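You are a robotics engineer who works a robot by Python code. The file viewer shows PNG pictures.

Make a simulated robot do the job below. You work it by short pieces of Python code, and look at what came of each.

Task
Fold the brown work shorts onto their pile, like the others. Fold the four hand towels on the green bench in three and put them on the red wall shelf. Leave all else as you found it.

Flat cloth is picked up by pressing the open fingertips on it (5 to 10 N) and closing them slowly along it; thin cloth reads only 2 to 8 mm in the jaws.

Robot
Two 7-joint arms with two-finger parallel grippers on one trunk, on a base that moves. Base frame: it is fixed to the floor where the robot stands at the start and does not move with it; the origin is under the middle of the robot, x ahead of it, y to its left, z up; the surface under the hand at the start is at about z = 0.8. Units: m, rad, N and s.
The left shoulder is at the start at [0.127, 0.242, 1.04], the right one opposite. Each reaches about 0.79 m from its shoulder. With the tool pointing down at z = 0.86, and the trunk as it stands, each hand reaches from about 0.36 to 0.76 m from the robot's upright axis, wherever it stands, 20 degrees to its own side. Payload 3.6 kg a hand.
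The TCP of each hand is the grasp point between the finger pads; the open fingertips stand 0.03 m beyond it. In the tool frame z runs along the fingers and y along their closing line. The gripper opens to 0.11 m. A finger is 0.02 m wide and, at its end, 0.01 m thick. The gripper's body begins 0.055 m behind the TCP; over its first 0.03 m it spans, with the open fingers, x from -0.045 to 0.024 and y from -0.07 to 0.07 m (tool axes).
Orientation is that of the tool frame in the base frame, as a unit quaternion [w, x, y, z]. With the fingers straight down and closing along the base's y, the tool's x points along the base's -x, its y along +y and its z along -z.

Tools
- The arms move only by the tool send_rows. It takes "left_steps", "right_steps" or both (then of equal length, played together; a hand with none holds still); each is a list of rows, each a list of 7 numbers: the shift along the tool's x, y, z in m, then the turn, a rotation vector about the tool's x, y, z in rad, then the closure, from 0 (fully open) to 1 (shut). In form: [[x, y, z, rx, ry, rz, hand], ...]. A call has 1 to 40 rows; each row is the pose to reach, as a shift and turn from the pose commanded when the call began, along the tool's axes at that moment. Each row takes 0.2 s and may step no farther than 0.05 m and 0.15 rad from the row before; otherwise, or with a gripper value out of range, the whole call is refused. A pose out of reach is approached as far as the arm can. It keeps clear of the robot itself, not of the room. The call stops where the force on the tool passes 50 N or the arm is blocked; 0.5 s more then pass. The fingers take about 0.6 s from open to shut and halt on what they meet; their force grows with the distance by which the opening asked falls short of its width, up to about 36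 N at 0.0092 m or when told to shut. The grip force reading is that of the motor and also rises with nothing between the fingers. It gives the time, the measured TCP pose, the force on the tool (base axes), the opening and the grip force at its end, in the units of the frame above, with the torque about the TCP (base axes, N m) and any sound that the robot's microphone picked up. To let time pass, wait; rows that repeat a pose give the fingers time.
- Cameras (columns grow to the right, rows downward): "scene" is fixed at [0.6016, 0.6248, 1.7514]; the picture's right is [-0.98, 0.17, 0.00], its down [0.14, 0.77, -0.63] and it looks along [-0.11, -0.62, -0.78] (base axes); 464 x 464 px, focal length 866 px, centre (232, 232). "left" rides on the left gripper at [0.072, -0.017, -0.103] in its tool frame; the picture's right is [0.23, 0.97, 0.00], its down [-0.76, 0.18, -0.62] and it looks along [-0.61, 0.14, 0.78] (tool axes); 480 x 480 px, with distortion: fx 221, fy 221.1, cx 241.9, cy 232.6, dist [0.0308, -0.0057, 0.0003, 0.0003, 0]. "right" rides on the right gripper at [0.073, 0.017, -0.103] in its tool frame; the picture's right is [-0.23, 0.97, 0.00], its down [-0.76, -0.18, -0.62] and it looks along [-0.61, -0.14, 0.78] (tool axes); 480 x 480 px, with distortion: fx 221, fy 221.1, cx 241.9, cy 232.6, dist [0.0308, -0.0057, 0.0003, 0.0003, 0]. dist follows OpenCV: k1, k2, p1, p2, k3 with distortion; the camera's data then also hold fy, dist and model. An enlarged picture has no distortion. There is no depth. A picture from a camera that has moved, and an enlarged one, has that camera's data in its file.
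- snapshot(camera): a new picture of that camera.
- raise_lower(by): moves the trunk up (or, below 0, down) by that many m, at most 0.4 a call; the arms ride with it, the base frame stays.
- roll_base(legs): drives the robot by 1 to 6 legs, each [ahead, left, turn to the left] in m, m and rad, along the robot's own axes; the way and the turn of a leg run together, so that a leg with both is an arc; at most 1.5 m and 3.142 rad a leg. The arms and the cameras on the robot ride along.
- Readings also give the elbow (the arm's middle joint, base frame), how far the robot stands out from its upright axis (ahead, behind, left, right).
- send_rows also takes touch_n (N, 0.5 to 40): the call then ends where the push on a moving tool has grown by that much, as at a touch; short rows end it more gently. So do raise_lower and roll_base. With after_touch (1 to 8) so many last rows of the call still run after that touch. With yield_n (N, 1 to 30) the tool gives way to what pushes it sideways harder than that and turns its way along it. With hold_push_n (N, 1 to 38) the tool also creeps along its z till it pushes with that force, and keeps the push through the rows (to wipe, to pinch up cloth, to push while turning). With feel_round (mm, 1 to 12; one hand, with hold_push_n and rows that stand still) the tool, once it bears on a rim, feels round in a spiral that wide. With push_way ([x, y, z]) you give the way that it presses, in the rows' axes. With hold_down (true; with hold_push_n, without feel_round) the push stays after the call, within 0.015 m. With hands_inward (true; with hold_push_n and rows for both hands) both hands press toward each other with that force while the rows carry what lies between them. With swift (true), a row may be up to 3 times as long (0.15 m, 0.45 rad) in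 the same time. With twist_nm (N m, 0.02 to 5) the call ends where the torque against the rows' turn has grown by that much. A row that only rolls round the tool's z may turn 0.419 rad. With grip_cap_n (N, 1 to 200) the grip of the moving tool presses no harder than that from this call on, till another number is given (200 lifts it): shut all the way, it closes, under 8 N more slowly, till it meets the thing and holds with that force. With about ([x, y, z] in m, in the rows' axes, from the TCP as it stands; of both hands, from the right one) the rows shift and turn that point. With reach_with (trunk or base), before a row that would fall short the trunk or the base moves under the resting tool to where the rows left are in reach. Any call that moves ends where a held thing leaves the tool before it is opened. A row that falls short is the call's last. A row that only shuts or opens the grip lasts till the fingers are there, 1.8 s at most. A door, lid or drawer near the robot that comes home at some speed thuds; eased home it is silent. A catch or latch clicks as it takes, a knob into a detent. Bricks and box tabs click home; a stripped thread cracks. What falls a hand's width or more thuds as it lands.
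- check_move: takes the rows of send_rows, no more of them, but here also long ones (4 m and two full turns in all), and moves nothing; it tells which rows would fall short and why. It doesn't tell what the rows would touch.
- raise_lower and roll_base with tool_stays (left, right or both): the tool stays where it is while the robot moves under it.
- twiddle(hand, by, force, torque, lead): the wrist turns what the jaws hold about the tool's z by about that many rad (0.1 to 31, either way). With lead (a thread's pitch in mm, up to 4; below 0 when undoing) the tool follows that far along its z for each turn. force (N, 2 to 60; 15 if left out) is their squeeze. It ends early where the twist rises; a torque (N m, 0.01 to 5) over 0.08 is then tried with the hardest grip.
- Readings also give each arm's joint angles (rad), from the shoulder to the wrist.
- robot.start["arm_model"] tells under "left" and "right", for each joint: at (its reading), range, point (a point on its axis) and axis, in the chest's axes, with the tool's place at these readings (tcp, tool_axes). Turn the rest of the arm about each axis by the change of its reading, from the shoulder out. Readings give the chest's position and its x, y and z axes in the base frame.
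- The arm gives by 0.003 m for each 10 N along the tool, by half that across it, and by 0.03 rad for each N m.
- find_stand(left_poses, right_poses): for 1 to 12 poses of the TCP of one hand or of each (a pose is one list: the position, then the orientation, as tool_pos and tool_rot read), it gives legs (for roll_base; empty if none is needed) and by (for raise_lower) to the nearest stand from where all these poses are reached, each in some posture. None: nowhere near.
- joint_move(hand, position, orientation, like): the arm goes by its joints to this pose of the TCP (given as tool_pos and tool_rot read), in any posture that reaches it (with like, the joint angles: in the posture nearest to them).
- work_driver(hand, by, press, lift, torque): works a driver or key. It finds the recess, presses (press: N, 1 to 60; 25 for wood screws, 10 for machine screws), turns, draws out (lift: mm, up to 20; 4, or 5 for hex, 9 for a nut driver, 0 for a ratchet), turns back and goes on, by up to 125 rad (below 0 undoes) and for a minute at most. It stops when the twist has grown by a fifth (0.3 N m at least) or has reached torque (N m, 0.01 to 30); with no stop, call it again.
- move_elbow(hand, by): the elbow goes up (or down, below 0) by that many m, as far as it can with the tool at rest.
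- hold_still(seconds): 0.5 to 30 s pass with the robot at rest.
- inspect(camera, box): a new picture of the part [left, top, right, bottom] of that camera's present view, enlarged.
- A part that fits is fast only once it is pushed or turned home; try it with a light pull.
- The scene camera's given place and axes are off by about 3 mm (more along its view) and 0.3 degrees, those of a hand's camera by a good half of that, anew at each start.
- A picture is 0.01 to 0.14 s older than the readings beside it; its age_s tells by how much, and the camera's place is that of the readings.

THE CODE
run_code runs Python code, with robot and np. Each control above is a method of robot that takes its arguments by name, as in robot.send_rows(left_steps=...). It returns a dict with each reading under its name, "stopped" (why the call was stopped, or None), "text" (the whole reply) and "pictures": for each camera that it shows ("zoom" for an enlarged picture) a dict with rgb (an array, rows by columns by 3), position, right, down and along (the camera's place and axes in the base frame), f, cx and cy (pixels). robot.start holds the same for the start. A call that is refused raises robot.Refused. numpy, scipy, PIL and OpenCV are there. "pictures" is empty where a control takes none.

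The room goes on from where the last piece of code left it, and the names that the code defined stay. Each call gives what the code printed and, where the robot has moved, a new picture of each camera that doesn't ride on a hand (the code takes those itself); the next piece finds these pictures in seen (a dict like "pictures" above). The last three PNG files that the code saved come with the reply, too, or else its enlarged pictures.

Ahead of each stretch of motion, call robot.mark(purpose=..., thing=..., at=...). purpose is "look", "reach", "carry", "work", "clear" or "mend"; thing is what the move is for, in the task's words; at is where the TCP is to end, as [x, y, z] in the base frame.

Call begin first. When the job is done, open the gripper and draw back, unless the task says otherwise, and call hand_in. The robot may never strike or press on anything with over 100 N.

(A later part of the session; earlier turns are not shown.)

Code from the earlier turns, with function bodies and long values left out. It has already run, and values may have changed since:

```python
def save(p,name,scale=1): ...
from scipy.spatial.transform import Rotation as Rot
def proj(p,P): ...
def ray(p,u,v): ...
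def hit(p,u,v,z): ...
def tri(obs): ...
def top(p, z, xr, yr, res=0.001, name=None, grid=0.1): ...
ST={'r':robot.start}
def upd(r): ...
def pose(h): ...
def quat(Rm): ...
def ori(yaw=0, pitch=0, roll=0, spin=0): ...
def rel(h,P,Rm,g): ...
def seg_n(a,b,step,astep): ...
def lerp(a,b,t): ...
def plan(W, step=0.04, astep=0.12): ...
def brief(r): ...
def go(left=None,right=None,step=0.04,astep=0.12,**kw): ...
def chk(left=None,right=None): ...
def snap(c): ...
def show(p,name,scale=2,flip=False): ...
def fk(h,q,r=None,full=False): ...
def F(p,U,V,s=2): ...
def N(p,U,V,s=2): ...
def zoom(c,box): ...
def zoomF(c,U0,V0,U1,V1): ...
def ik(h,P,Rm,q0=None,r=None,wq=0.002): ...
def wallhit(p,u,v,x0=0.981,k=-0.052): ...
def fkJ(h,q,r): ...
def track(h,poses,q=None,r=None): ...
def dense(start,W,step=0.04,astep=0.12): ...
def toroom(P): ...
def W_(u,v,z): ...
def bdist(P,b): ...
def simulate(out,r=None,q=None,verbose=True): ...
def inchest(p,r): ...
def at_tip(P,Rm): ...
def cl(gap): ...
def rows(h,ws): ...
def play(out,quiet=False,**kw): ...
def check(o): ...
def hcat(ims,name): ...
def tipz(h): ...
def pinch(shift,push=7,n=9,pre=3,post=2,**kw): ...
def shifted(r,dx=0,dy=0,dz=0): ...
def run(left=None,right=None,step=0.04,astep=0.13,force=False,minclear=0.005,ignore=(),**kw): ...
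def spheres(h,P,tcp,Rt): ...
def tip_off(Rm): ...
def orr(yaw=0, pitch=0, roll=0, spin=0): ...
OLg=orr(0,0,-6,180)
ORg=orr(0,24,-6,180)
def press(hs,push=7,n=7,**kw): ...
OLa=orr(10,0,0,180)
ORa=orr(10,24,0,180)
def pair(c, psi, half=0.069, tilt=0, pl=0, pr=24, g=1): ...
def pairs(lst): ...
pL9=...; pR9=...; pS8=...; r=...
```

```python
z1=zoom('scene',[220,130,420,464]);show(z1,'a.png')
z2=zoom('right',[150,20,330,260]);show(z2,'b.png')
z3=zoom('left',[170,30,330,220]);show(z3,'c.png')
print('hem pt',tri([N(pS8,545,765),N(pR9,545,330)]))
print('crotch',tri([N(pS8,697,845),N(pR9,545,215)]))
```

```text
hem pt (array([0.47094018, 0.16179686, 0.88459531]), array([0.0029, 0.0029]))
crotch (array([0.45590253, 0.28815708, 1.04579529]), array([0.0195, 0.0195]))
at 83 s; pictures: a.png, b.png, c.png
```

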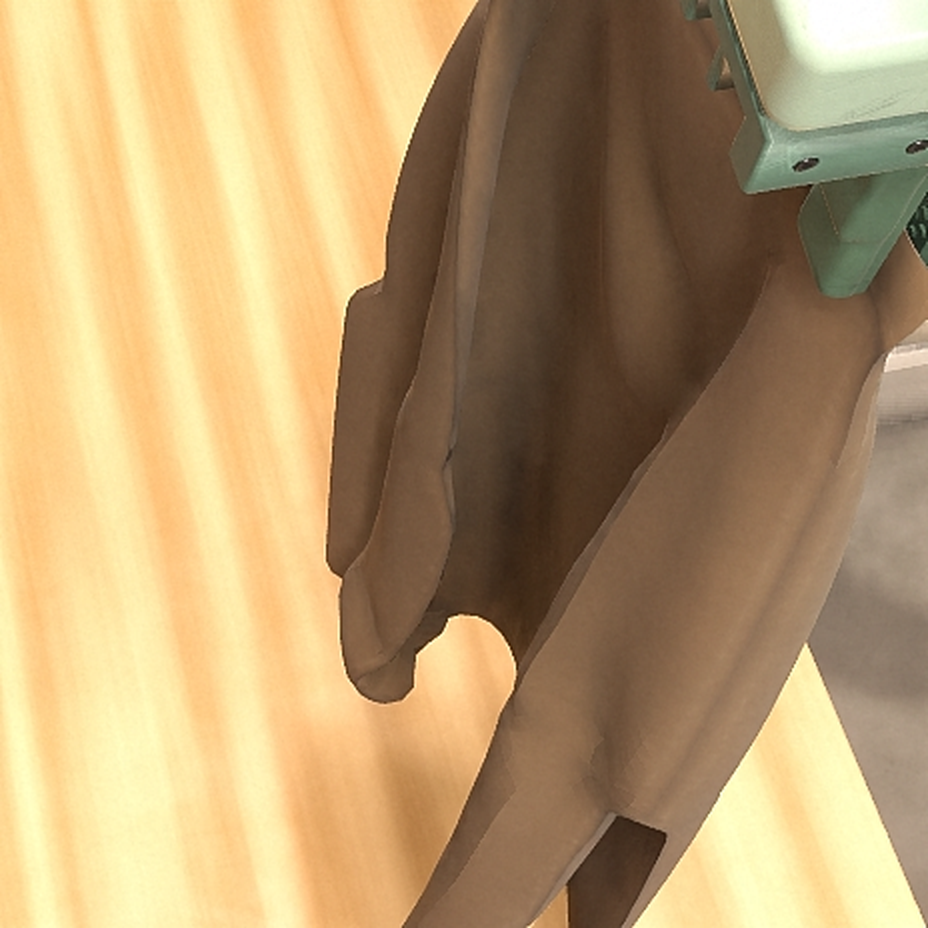

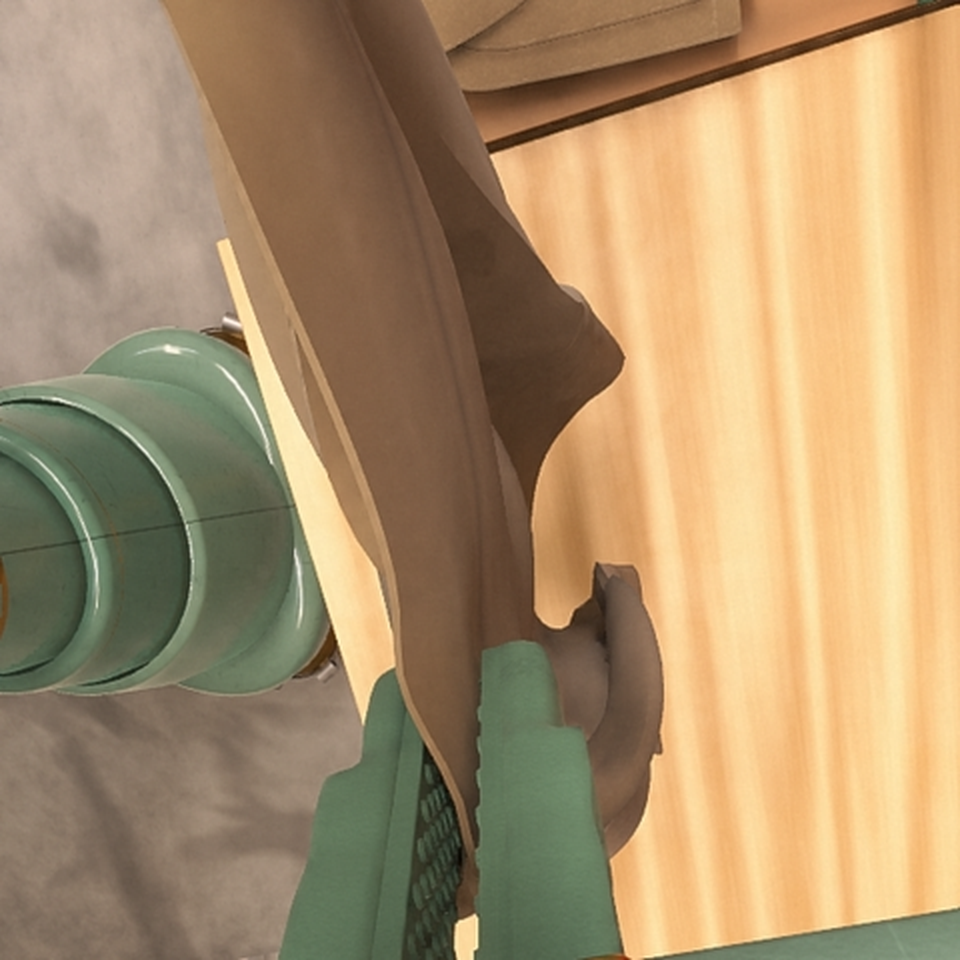

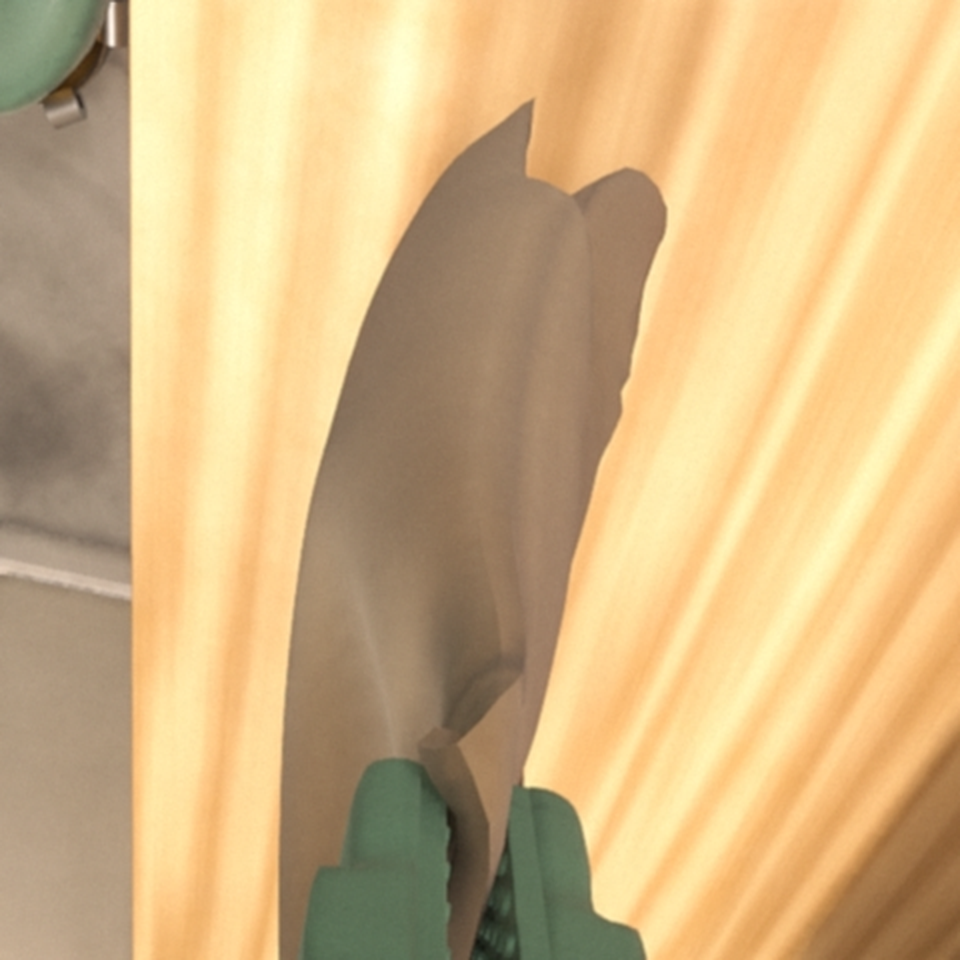

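```python
def pair(c,psi,half=0.069,tilt=0,pl=-13,pr=16,g=1,bank=0):
    # left hand at +half along heading psi; tilt = roll about that line (psi=90: <0 fingers lean to +x); bank>0 lowers the right hand
    b=np.radians(bank); d=np.array([np.cos(np.radians(psi))*np.cos(b),np.sin(np.radians(psi))*np.cos(b),np.sin(b)]); c=np.asarray(c,float)
    A=orr(psi,pl+bank,tilt,180);B=orr(psi,pr+bank,tilt,180)
    return (c+half*d-0.03*A.apply([0,0,1]),A,g),(c-half*d-0.03*B.apply([0,0,1]),B,g)
def tipc(h):
    p,Rm=pose(h); return p+0.03*Rm.apply([0,0,1])
print(tipc('left'),tipc('right'),np.linalg.norm(tipc('left')-tipc('right')))
HALF=np.linalg.norm(tipc('left')-tipc('right'))/2
robot.mark(purpose='work',thing='brown work shorts, lay the legs flat and fold across',at=[0.57,0.12,1.30])
r=upd(robot.roll_base(legs=[[0.07,-0.14,0.0]])); print(r['robot x, y, heading'],r['chest position'])
r=run(**pairs([pair([0.56,0.05,1.31],92,HALF,-12,bank=10),pair([0.58,0.02,1.27],92,HALF,-18,bank=14)]),step=0.025)
pS8=snap('scene');pL9=snap('left');pR9=snap('right');show(pL9,'a.png',2,False);show(pR9,'b.png',2,False);show(pS8,'c.png')
```

```text
[0.41759511 0.31917337 1.35248853] [0.42168776 0.20125433 1.35243026] 0.11799005877420236
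[0.0021, 0.1148, -0.005] [0.0142, 0.1184, 1.3471]
left n 8 maxerr 0.000@4 aerr 0.00@4 q [ 1.91 -0.14 -1.56  0.79  2.16 -1.94  0.03] elbow [0.33 0.29 1.43] {}
right n 8 maxerr 0.000@4 aerr 0.00@4 q [ 1.76  0.7  -1.51  1.36 -1.63  1.42 -1.45] elbow [ 0.29 -0.3   1.39] {}
 arms (0.017, 'box', 'cam', 5)
t=87.8 stopped=None
 left pos [0.5692, 0.0747, 1.3125] F [0.1, -1.0, -1.5] gap 0.0061 gf 23.8
 right pos [0.5753, -0.0544, 1.2796] F [0.4, 0.3, -0.6] gap 0.0065 gf 23.8
 left joints allow a turn about the tool's z of: [3.142, -3.316] | right joints allow a turn about the tool's z of: [4.538, -1.396] | stops so far: 1
at 90 s; pictures: scene, a.png, b.png, c.png
```

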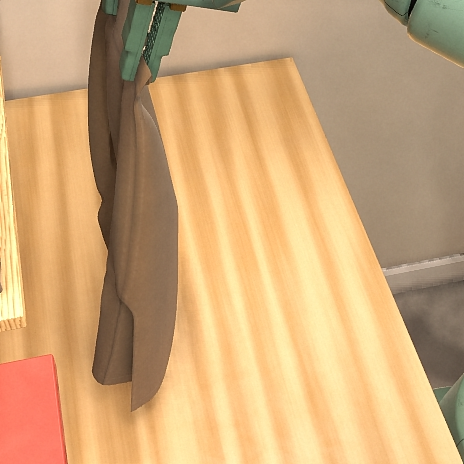

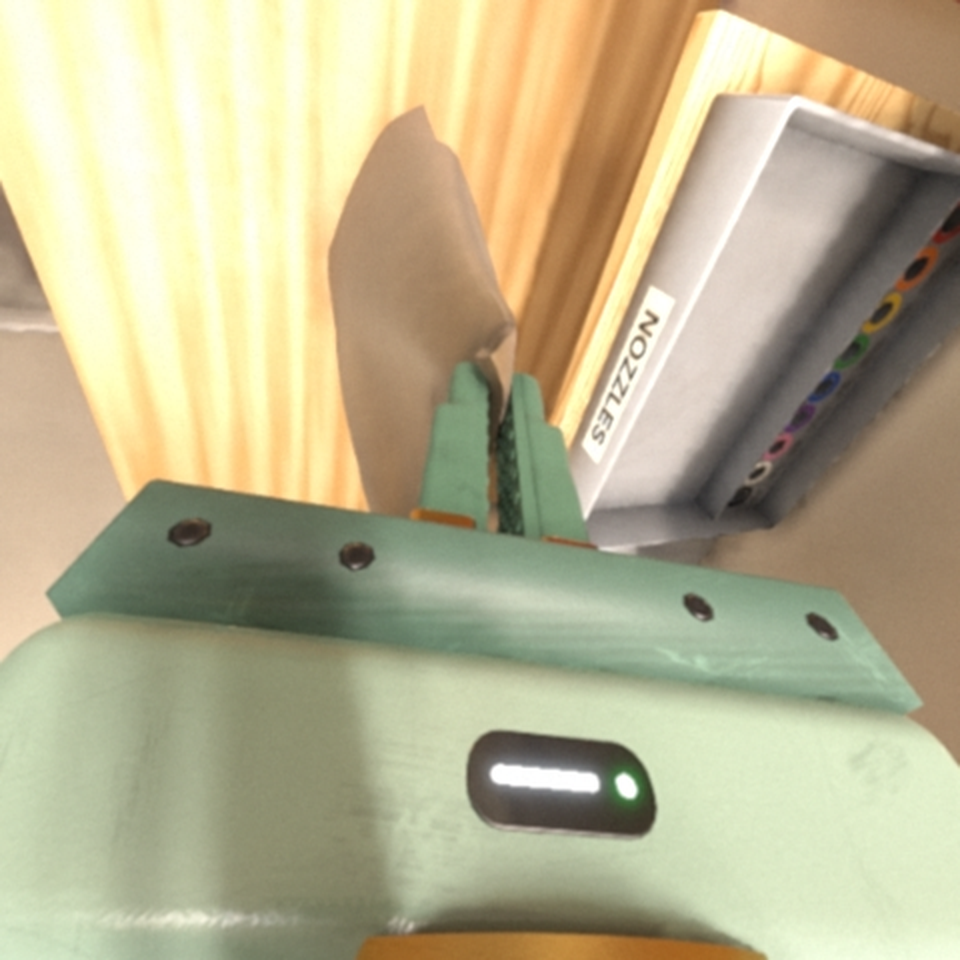

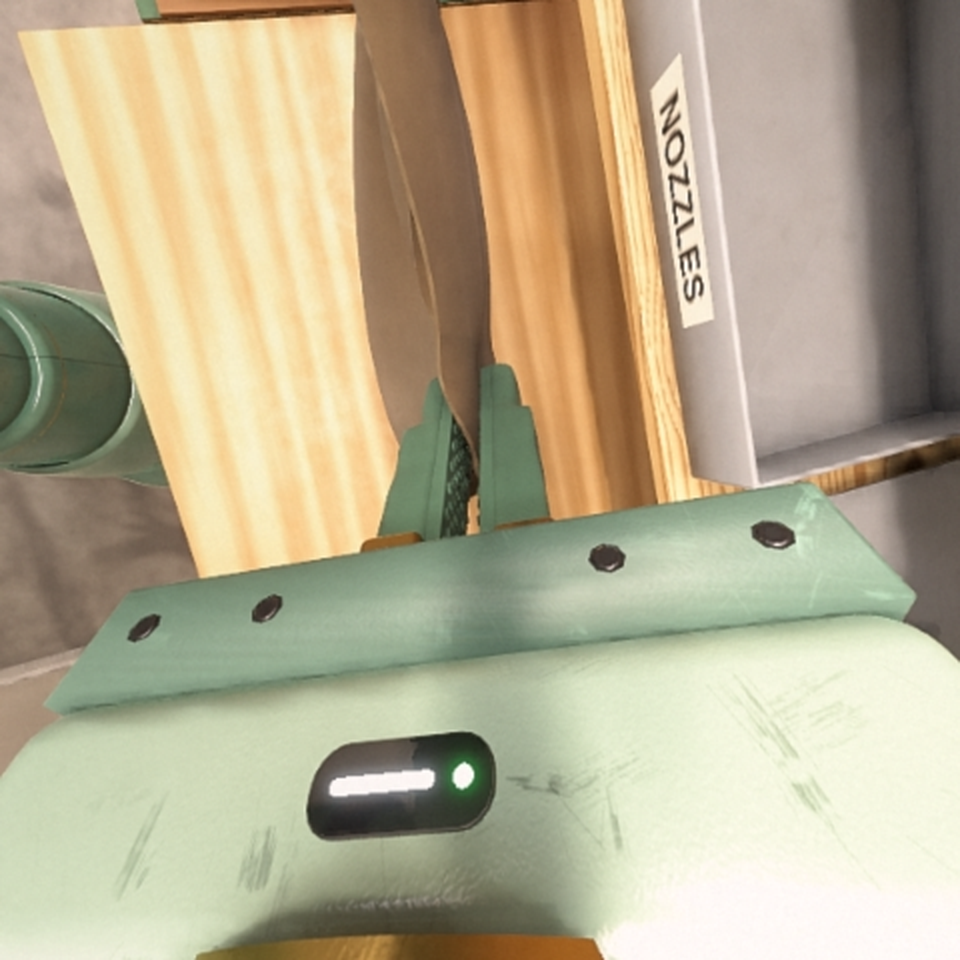

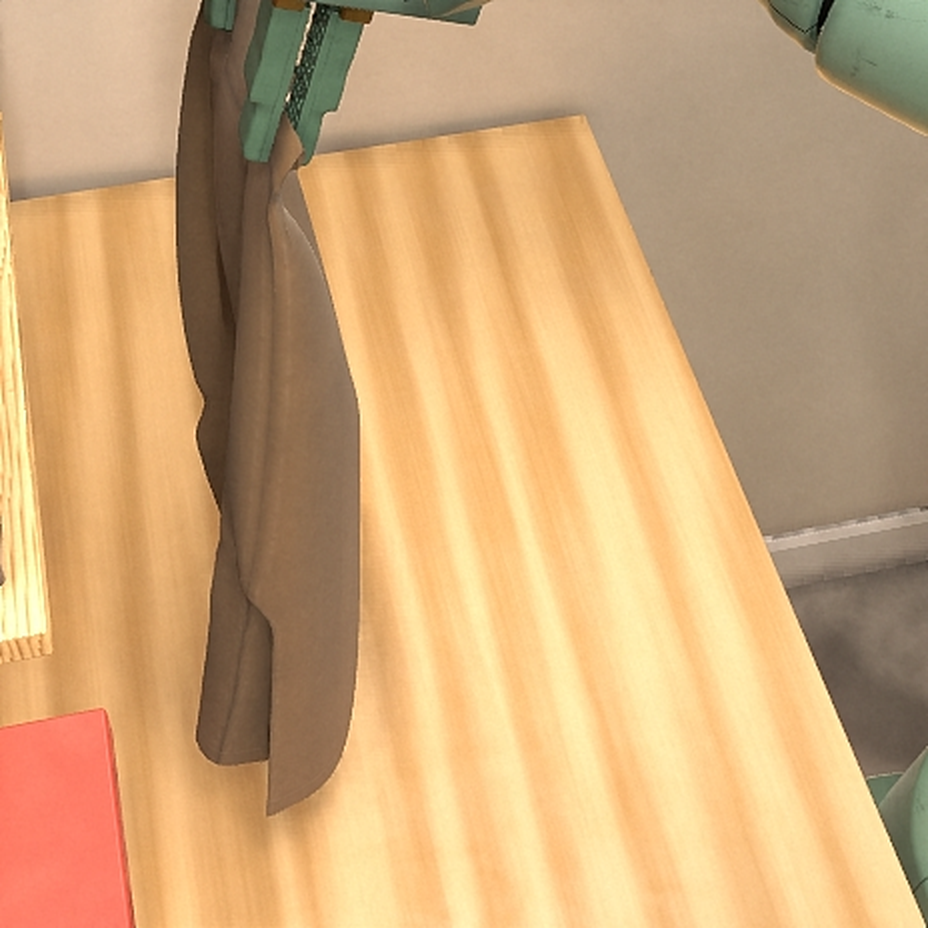

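```python
HALF=0.064
r=run(**pairs([pair([0.575,0.04,1.235],92,HALF,-18,bank=14),pair([0.53,0.15,1.20],92,HALF,-18,bank=10)]),step=0.02)
pS8=snap('scene');pL9=snap('left');pR9=snap('right');show(pL9,'a.png',2,False);show(pR9,'b.png',2,False);show(pS8,'c.png')
```

```text
left n 10 maxerr 0.000@3 aerr 0.00@3 q [ 1.8   0.48 -1.59  1.64  2.01 -1.77  0.18] elbow [0.32 0.48 1.4 ] {}
right n 10 maxerr 0.000@3 aerr 0.00@3 q [ 1.69  0.52 -1.58  1.62 -1.88  1.24 -0.91] elbow [ 0.32 -0.25  1.37] {}
 arms (0.02, 'box', 'cam', 0)
t=93.8 stopped=None
 left pos [0.5176, 0.2143, 1.2395] F [-0.1, -4.1, -2.2] gap 0.0061 gf 23.9
 right pos [0.5241, 0.0772, 1.2158] F [-0.5, 3.9, 0.5] gap 0.0065 gf 22.9
 left joints allow a turn about the tool's z of: [3.665, -3.316] | right joints allow a turn about the tool's z of: [4.363, -2.094] | stops so far: 1
at 95 s; pictures: scene, a.png, b.png, c.png
```

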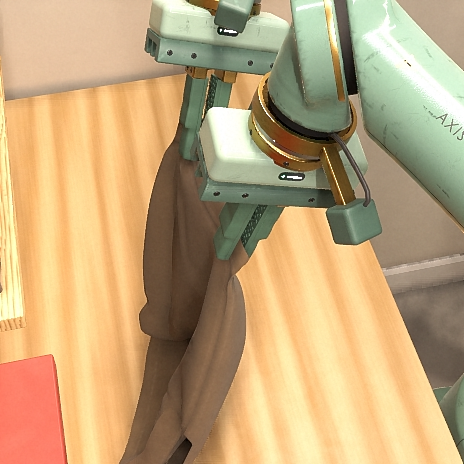

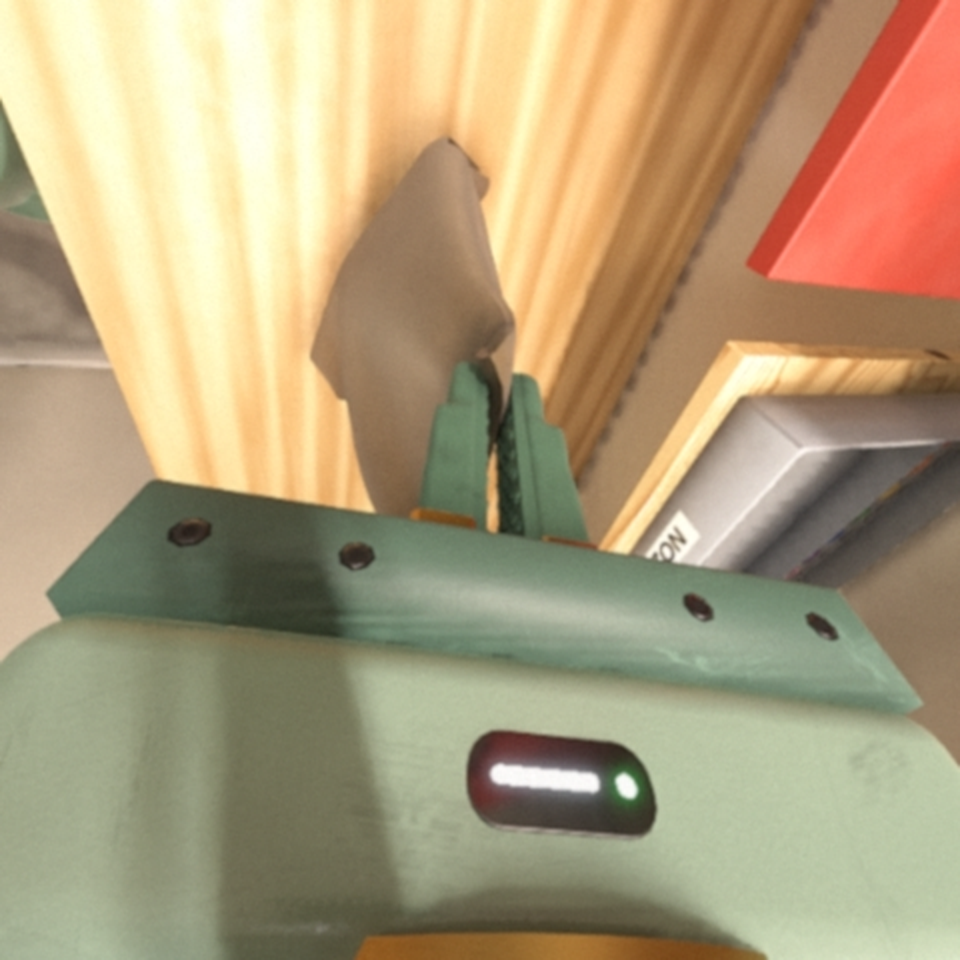

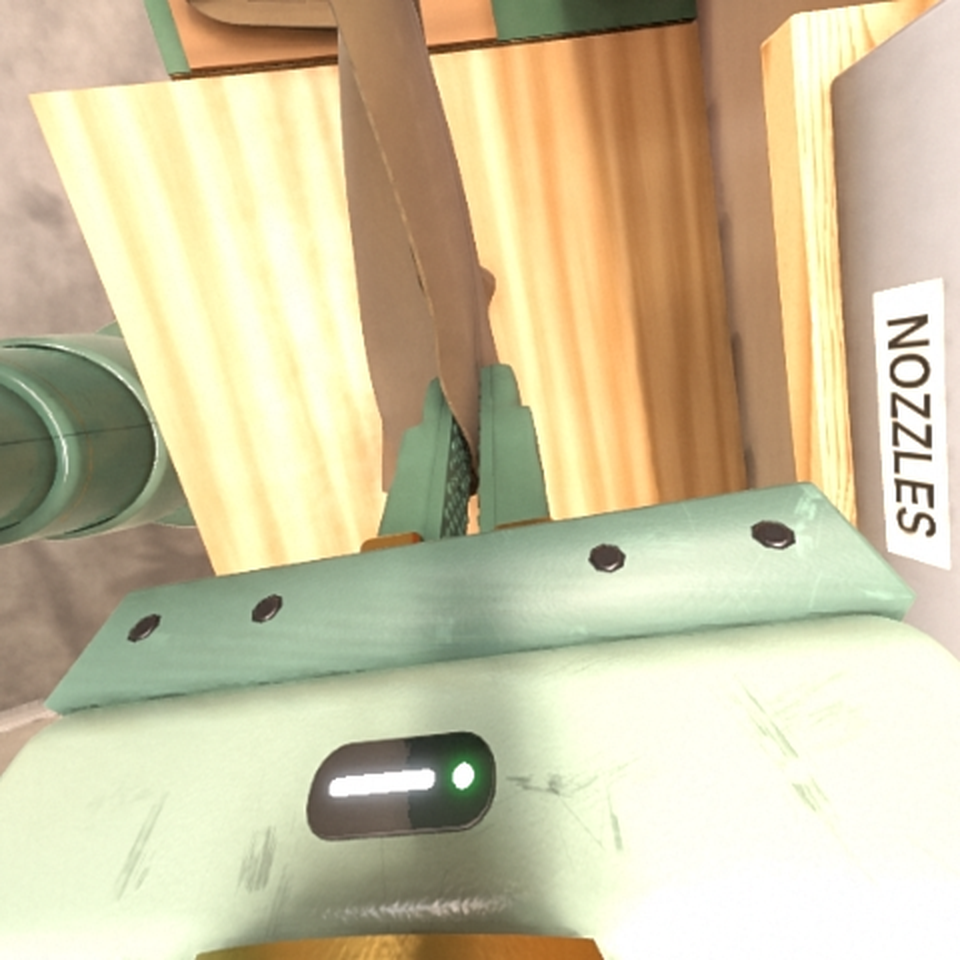

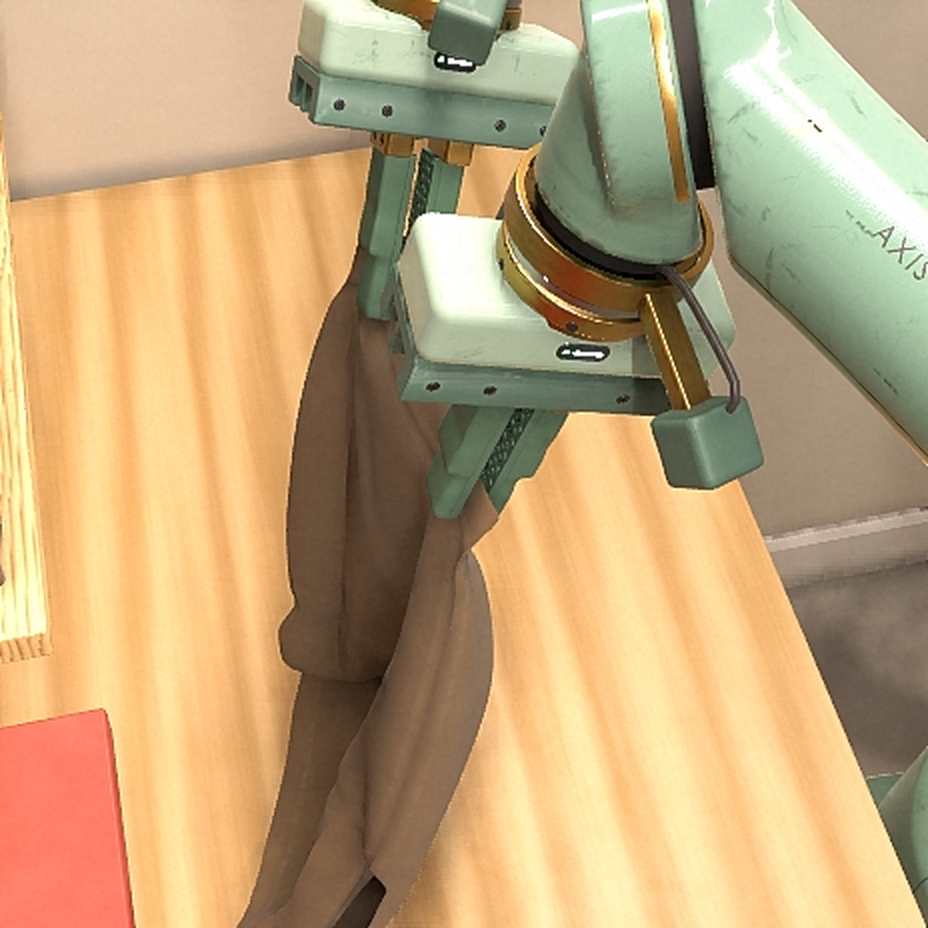

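```python
HALF=0.0625
P=pairs([pair([0.46,0.13,1.15],92,HALF,-12,bank=5),pair([0.37,0.10,1.07],92,HALF,-5,bank=0)])
r=run(**P,step=0.02)
pS8=snap('scene');pL9=snap('left');pR9=snap('right');show(pL9,'a.png',2,False);show(pR9,'b.png',2,False);show(pS8,'c.png')
```

```text
left n 12 maxerr 0.000@0 aerr 0.00@0 q [ 1.51  0.55 -1.67  2.09  1.76 -1.49  0.46] elbow [0.31 0.5  1.31] {}
right n 12 maxerr 0.000@4 aerr 0.00@4 q [ 1.59  0.69 -1.77  2.12 -2.11  1.31 -0.53] elbow [ 0.29 -0.3   1.33] {}
 arms (0.025, 'box', 'cam', 10)
t=97.5 stopped=None
 left pos [0.3666, 0.1688, 1.0989] F [0.2, -3.4, -0.8] gap 0.0061 gf 23.0
 right pos [0.3695, 0.0279, 1.0993] F [0.1, 3.9, -0.2] gap 0.0065 gf 23.0
 left joints allow a turn about the tool's z of: [3.491, -2.618] | right joints allow a turn about the tool's z of: [4.189, -2.618] | stops so far: 1
at 98 s; pictures: scene, a.png, b.png, c.png
```

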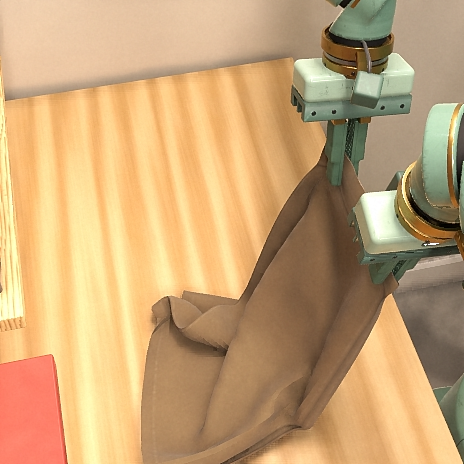

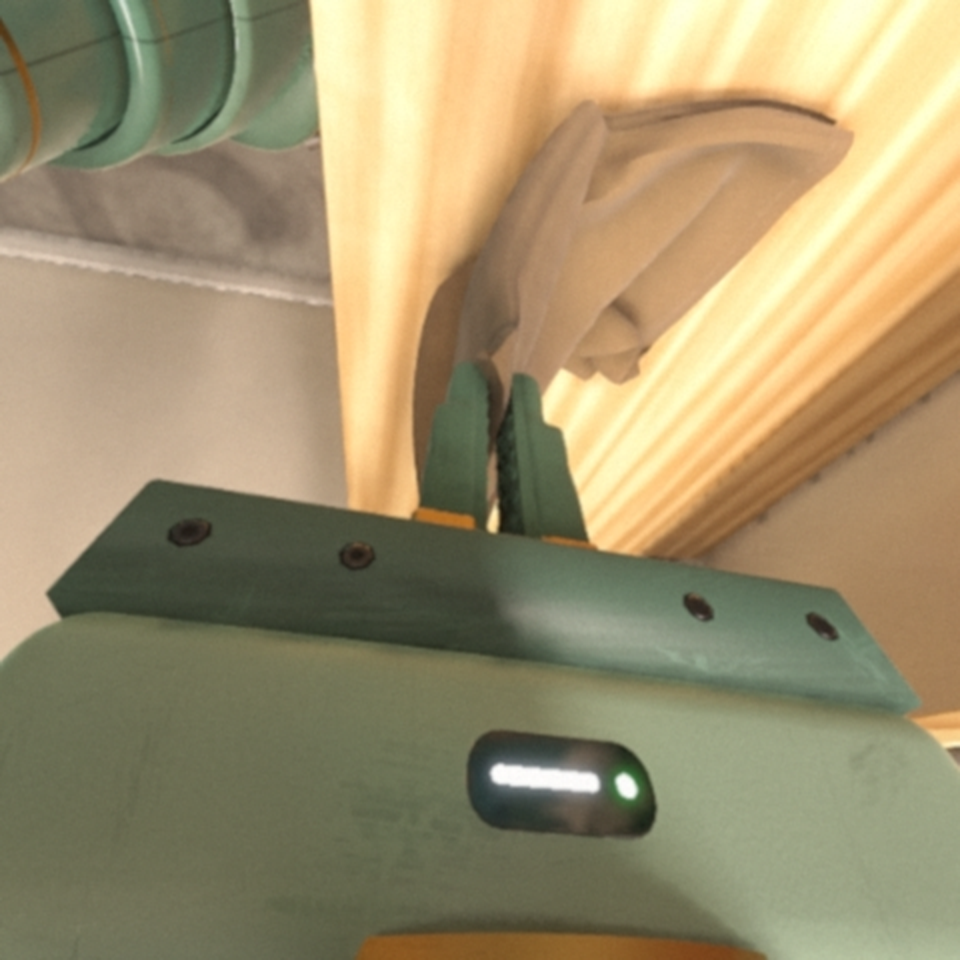

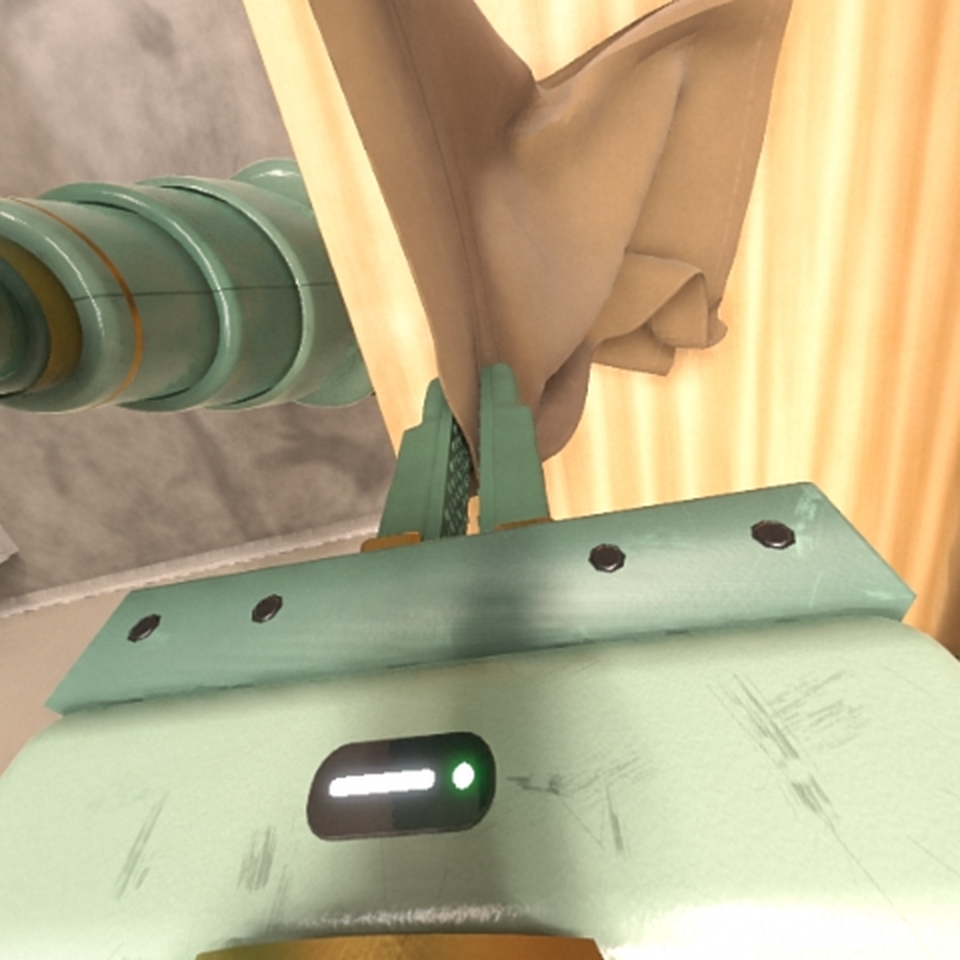

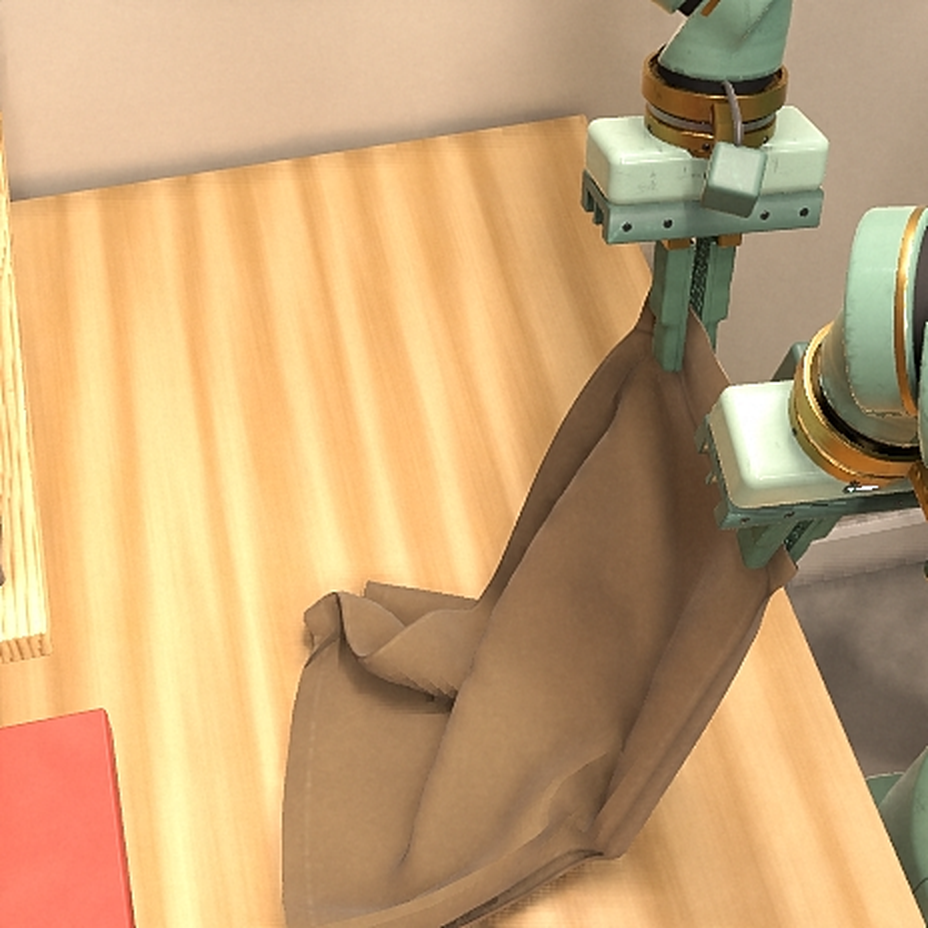

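```python
z1=zoom('scene',[140,265,260,385]);show(z1,'a.png')
z2=zoom('right',[270,100,390,220]);show(z2,'b.png')
z3=zoom('left',[250,110,360,220]);show(z3,'c.png')
```

```text
at 98 s; pictures: a.png, b.png, c.png
```

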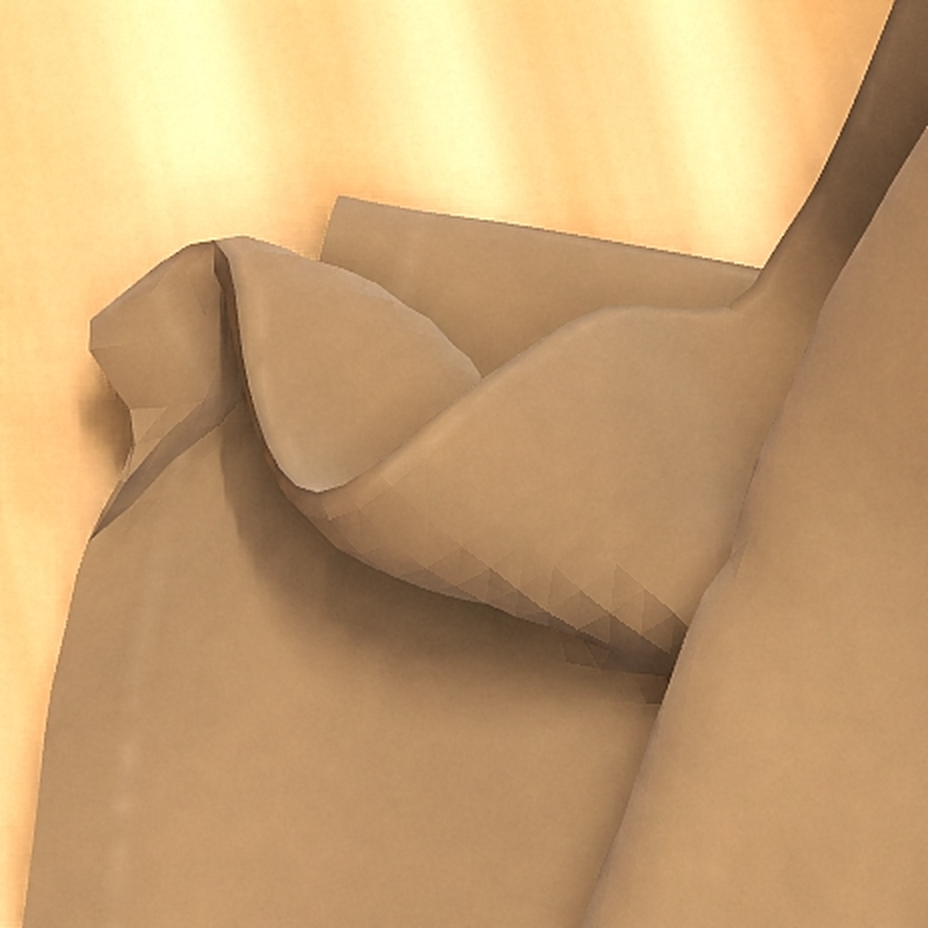

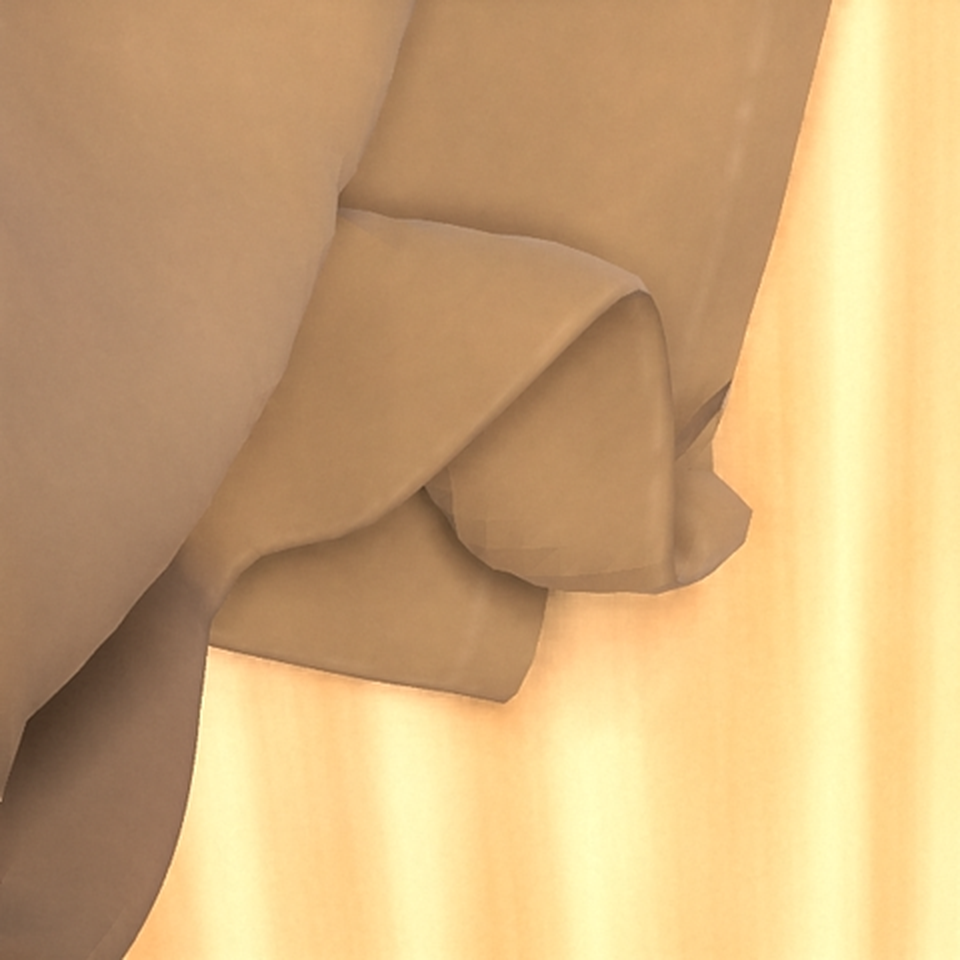

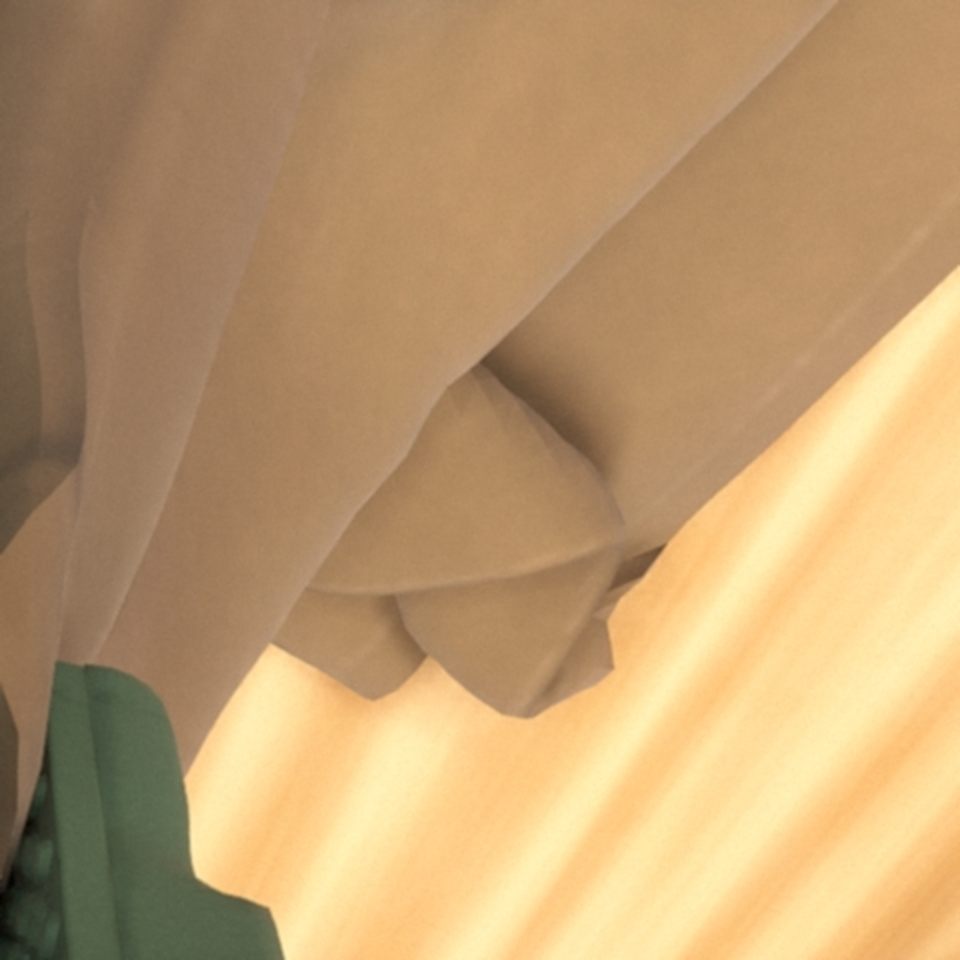

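```python
CZ=[0.887,0.965,1.046,1.062,1.188,1.347,1.45,1.7];CX=[0.185,0.146,0.109,0.102,0.055,0.017,0.002,0.0];CP=[31,24,17.5,16.4,8.5,2.5,0.3,0]
def basepose(r=None):
    r=r or ST['r']; c=np.array(r['chest position']); ay=np.array(r['chest axes'][1]); th=np.arctan2(-ay[0],ay[1])
    o=np.interp(c[2],CZ,CX); return np.array([c[0]-o*np.cos(th),c[1]-o*np.sin(th),th]),c[2]
def stand(x,y,thd,z,r=None):
    r=dict(r or ST['r']); th=np.radians(thd); o=np.interp(z,CZ,CX); p=np.interp(z,CZ,CP)
    r['chest position']=[x+o*np.cos(th),y+o*np.sin(th),z]
    r['chest axes']=(Rot.from_euler('z',th)*Rot.from_euler('y',p,degrees=True)).as_matrix().T.tolist(); return r
def leg_to(x,y,thd):
    # one leg (an arc) that ends at this base pose
    (bx,by,bt),_=basepose(); dth=np.radians(thd)-bt; d=Rot.from_euler('z',-bt).apply([x-bx,y-by,0])[:2]
    if abs(dth)>1e-3:
        M=np.array([[np.sin(dth),-(1-np.cos(dth))],[1-np.cos(dth),np.sin(dth)]])/dth; d=np.linalg.solve(M,d)
    return [float(d[0]),float(d[1]),float(dth)]
def drive(x,y,thd,**kw):
    r=upd(robot.roll_base(legs=[leg_to(x,y,thd)],**kw)); b,z=basepose(); print('base',np.round(b[:2],3),round(np.degrees(b[2]),1),'z',z,'stopped',r['stopped'],[l for l in r['text'].split('\n') if l.split(':')[0] not in robot.start and 'stops so far' not in l]); return r
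def trunk(z,**kw):
    r=upd(robot.raise_lower(by=float(z-ST['r']['chest position'][2]),**kw)); print('chest',r['chest position'],'stopped',r['stopped'],[l for l in r['text'].split('\n') if l.split(':')[0] not in robot.start and 'stops so far' not in l]); return r
class Sim:
    def __init__(s): s.r=dict(ST['r']); s.q={h:np.array(ST['r'][h+'_joint angles']) for h in('left','right')}
    def pose(s,h): return fk(h,s.q[h],s.r)
    def go(s,left=None,right=None,step=0.04,astep=0.13):
        W={h:w for h,w in(('left',left),('right',right)) if w is not None}
        cur={h:(*s.pose(h),0) for h in W}; out={h:[] for h in W}
        for k in range(len(next(iter(W.values())))):
            tg={h:(np.asarray(W[h][k][0],float) if W[h][k][0] is not None else cur[h][0],W[h][k][1] if W[h][k][1] is not None else cur[h][1],0) for h in W}
            n=max(seg_n(cur[h],tg[h],step,astep) for h in W)
            for h in W: out[h]+=[lerp(cur[h],tg[h],(i+1)/n) for i in range(n)]; cur[h]=tg[h]
        res=simulate(out,s.r,s.q)
        for h in res: s.q[h]=res[h][-1]['q']
        return res
    def stand(s,x=None,y=None,thd=None,z=None,stay=False):
        (bx,by,bt),bz=basepose(s.r); tgt=np.array([bx if x is None else x,by if y is None else y,np.degrees(bt) if thd is None else thd,bz if z is None else z]); src=np.array([bx,by,np.degrees(bt),bz])
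        P={h:s.pose(h) for h in s.q}; worst=0
        for t in np.linspace(0,1,7)[1:]:
            v=src+(tgt-src)*t; s.r=stand(*v,r=s.r)
            for h in s.q:
                p,Rm=P[h]
                if not(stay is True or stay==h):
                    Z=Rot.from_euler('z',v[2]-src[2],degrees=True); p=Z.apply(p-[bx,by,0])+[v[0],v[1],v[3]-bz]; Rm=Z*Rm
                o=track(h,[(p,Rm)],s.q[h],s.r)[0]; s.q[h]=o['q']; worst=max(worst,o['err'])
        print('stand',np.round(tgt,2),'err %.3f'%worst,{h:np.round(s.pose(h)[0],2).tolist() for h in s.q})
        simulate({h:[(*s.pose(h),0)] for h in s.q},s.r,s.q,verbose=True)
print(basepose())
HALF=0.061
S_=Sim()
A1=pairs([pair([0.45,0.08,1.20],85,HALF,0),pair([0.49,0.07,1.30],62,HALF,0)])
S_.go(**A1); S_.stand(0.0,0.07,-18)
A2=pairs([pair([0.545,-0.12,1.28],32,HALF,-15,pl=-6,pr=21),pair([0.535,-0.07,1.21],22,HALF,-20,pl=-4,pr=23),pair([0.52,0.03,1.11],16,HALF,-20,pl=-2,pr=25)])
S_.go(**A2); S_.stand(z=1.13,stay=True); S_.stand(-0.04,0.24,-10,stay=True)
A3=pairs([pair([0.50,0.16,0.97],12,HALF,-20,pl=0,pr=26),pair([0.485,0.31,0.83],10,HALF,-25,pl=0,pr=26)])
S_.go(**A3);
```

```text
(array([-0.00269549,  0.11745983, -0.00349999]), np.float64(1.3466))
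left n 8 maxerr 0.000@7 aerr 0.00@7 q [ 1.88  0.08 -1.46  0.88  2.69 -2.2  -0.4 ] elbow [0.34 0.35 1.43] {}
right n 8 maxerr 0.000@3 aerr 0.00@3 q [ 2.02  0.6  -1.59  1.69 -1.76  1.76 -0.51] elbow [ 0.28 -0.28  1.45] {}
 arms (0.02, 'box', 'cam', 5)
stand [  0.     0.07 -18.     1.35] err 0.000 {'left': [0.5, -0.08, 1.33], 'right': [0.4, -0.17, 1.33]}
left n 1 maxerr 0.000@0 aerr 0.00@0 q [ 1.89  0.08 -1.46  0.88  2.69 -2.2  -0.4 ] elbow [0.39 0.19 1.43] {}
right n 1 maxerr 0.000@0 aerr 0.00@0 q [ 2.02  0.6  -1.59  1.69 -1.76  1.76 -0.51] elbow [ 0.15 -0.39  1.45] {}
 arms (0.022, 'box', 'cam', 0)
left n 10 maxerr 0.000@4 aerr 0.00@2 q [ 1.37  0.64 -1.28  1.46  1.94 -1.62 -1.3 ] elbow [0.41 0.36 1.29] {'wood': (0.04, 'cam', 6)}
right n 10 maxerr 0.000@3 aerr 0.00@3 q [ 1.75 -0.1  -1.86  1.62 -2.5   1.66  0.65] elbow [ 0.27 -0.21  1.38] {}
 arms (0.021, 'box', 'cam', 0)
stand [  0.     0.07 -18.     1.13] err 0.000 {'left': [0.58, 0.06, 1.14], 'right': [0.45, 0.02, 1.14]}
left n 1 maxerr 0.000@0 aerr 0.00@0 q [ 1.99  0.68 -1.26  1.56  2.48 -2.05 -0.91] elbow [0.46 0.36 1.19] {'wood': (0.042, 'cam', 0)}
right n 1 maxerr 0.000@0 aerr 0.00@0 q [ 2.35 -0.05 -1.53  1.66 -2.21  2.    0.37] elbow [ 0.28 -0.23  1.29] {}
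 arms (0.026, 'box', 'cam', 0)
stand [ -0.04   0.24 -10.     1.13] err 0.006 {'left': [0.57, 0.06, 1.14], 'right': [0.45, 0.02, 1.14]}
left n 1 maxerr 0.000@0 aerr 0.00@0 q [ 2.13 -0.27 -1.53  0.33  2.53 -1.89 -1.43] elbow [0.35 0.3  1.23] {'wood': (0.048, 'cam', 0)}
right n 1 maxerr 0.000@0 aerr 0.00@0 q [ 2.34  0.59 -1.65  1.94 -2.24  1.94  0.17] elbow [ 0.22 -0.2   1.27] {}
 arms (0.025, 'box', 'cam', 0)
left n 11 maxerr 0.000@1 aerr 0.00@1 q [ 1.61  0.85 -1.63  1.67  1.95 -1.16 -1.72] elbow [0.35 0.64 1.08] {'wood': (0.049, 'cam', 0), 'red': (0.04, 'cam', 3), 'pile': (0.044, 'body', 10)}
right n 11 maxerr 0.018@10 aerr 0.07@10 q [ 1.79 -0.34 -1.92  1.5  -2.61  1.87  0.87] elbow [0.32 0.06 1.12] {}
 arms (0.025, 'box', 'cam', 1)
at 98 s; pictures: none, as the robot has not moved
```

```python
robot.mark(purpose='mend',thing='brown work shorts, lay them out to free the tucked hem corner',at=[0.55,0.31,0.86])
r=run(**A1,step=0.035,quiet=True)
drive(0.0,0.07,-18)
r=run(**A2,step=0.03)
pS8=snap('scene');pL9=snap('left');pR9=snap('right');show(pL9,'a.png',2,False);show(pR9,'b.png',2,False);show(pS8,'c.png')
```

```text
left n 9 maxerr 0.000@8 aerr 0.00@8 q [ 1.88  0.08 -1.46  0.88  2.69 -2.2  -0.4 ] elbow [0.34 0.35 1.43] {}
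right n 9 maxerr 0.000@4 aerr 0.00@4 q [ 2.02  0.6  -1.59  1.69 -1.76  1.76 -0.51] elbow [ 0.28 -0.28  1.45] {}
 arms (0.02, 'box', 'cam', 6)
base [-0.     0.072] -18.2 z 1.3478 stopped None []
left n 13 maxerr 0.000@4 aerr 0.00@3 q [ 1.37  0.64 -1.28  1.46  1.94 -1.61 -1.3 ] elbow [0.41 0.36 1.29] {'wood': (0.04, 'cam', 9)}
right n 13 maxerr 0.000@4 aerr 0.00@4 q [ 1.75 -0.09 -1.86  1.63 -2.5   1.65  0.65] elbow [ 0.27 -0.21  1.38] {}
 arms (0.021, 'box', 'cam', 1)
t=105.7 stopped=None
 left pos [0.5765, 0.0564, 1.1384] F [-0.3, 0.0, -0.1] gap 0.0061 gf 23.2
 right pos [0.4467, 0.0179, 1.1357] F [0.5, -0.3, -1.7] gap 0.0065 gf 22.3
 left joints allow a turn about the tool's z of: [1.745, -4.887] | right joints allow a turn about the tool's z of: [2.618, -4.014] | stops so far: 1
at 107 s; pictures: scene, a.png, b.png, c.png
```

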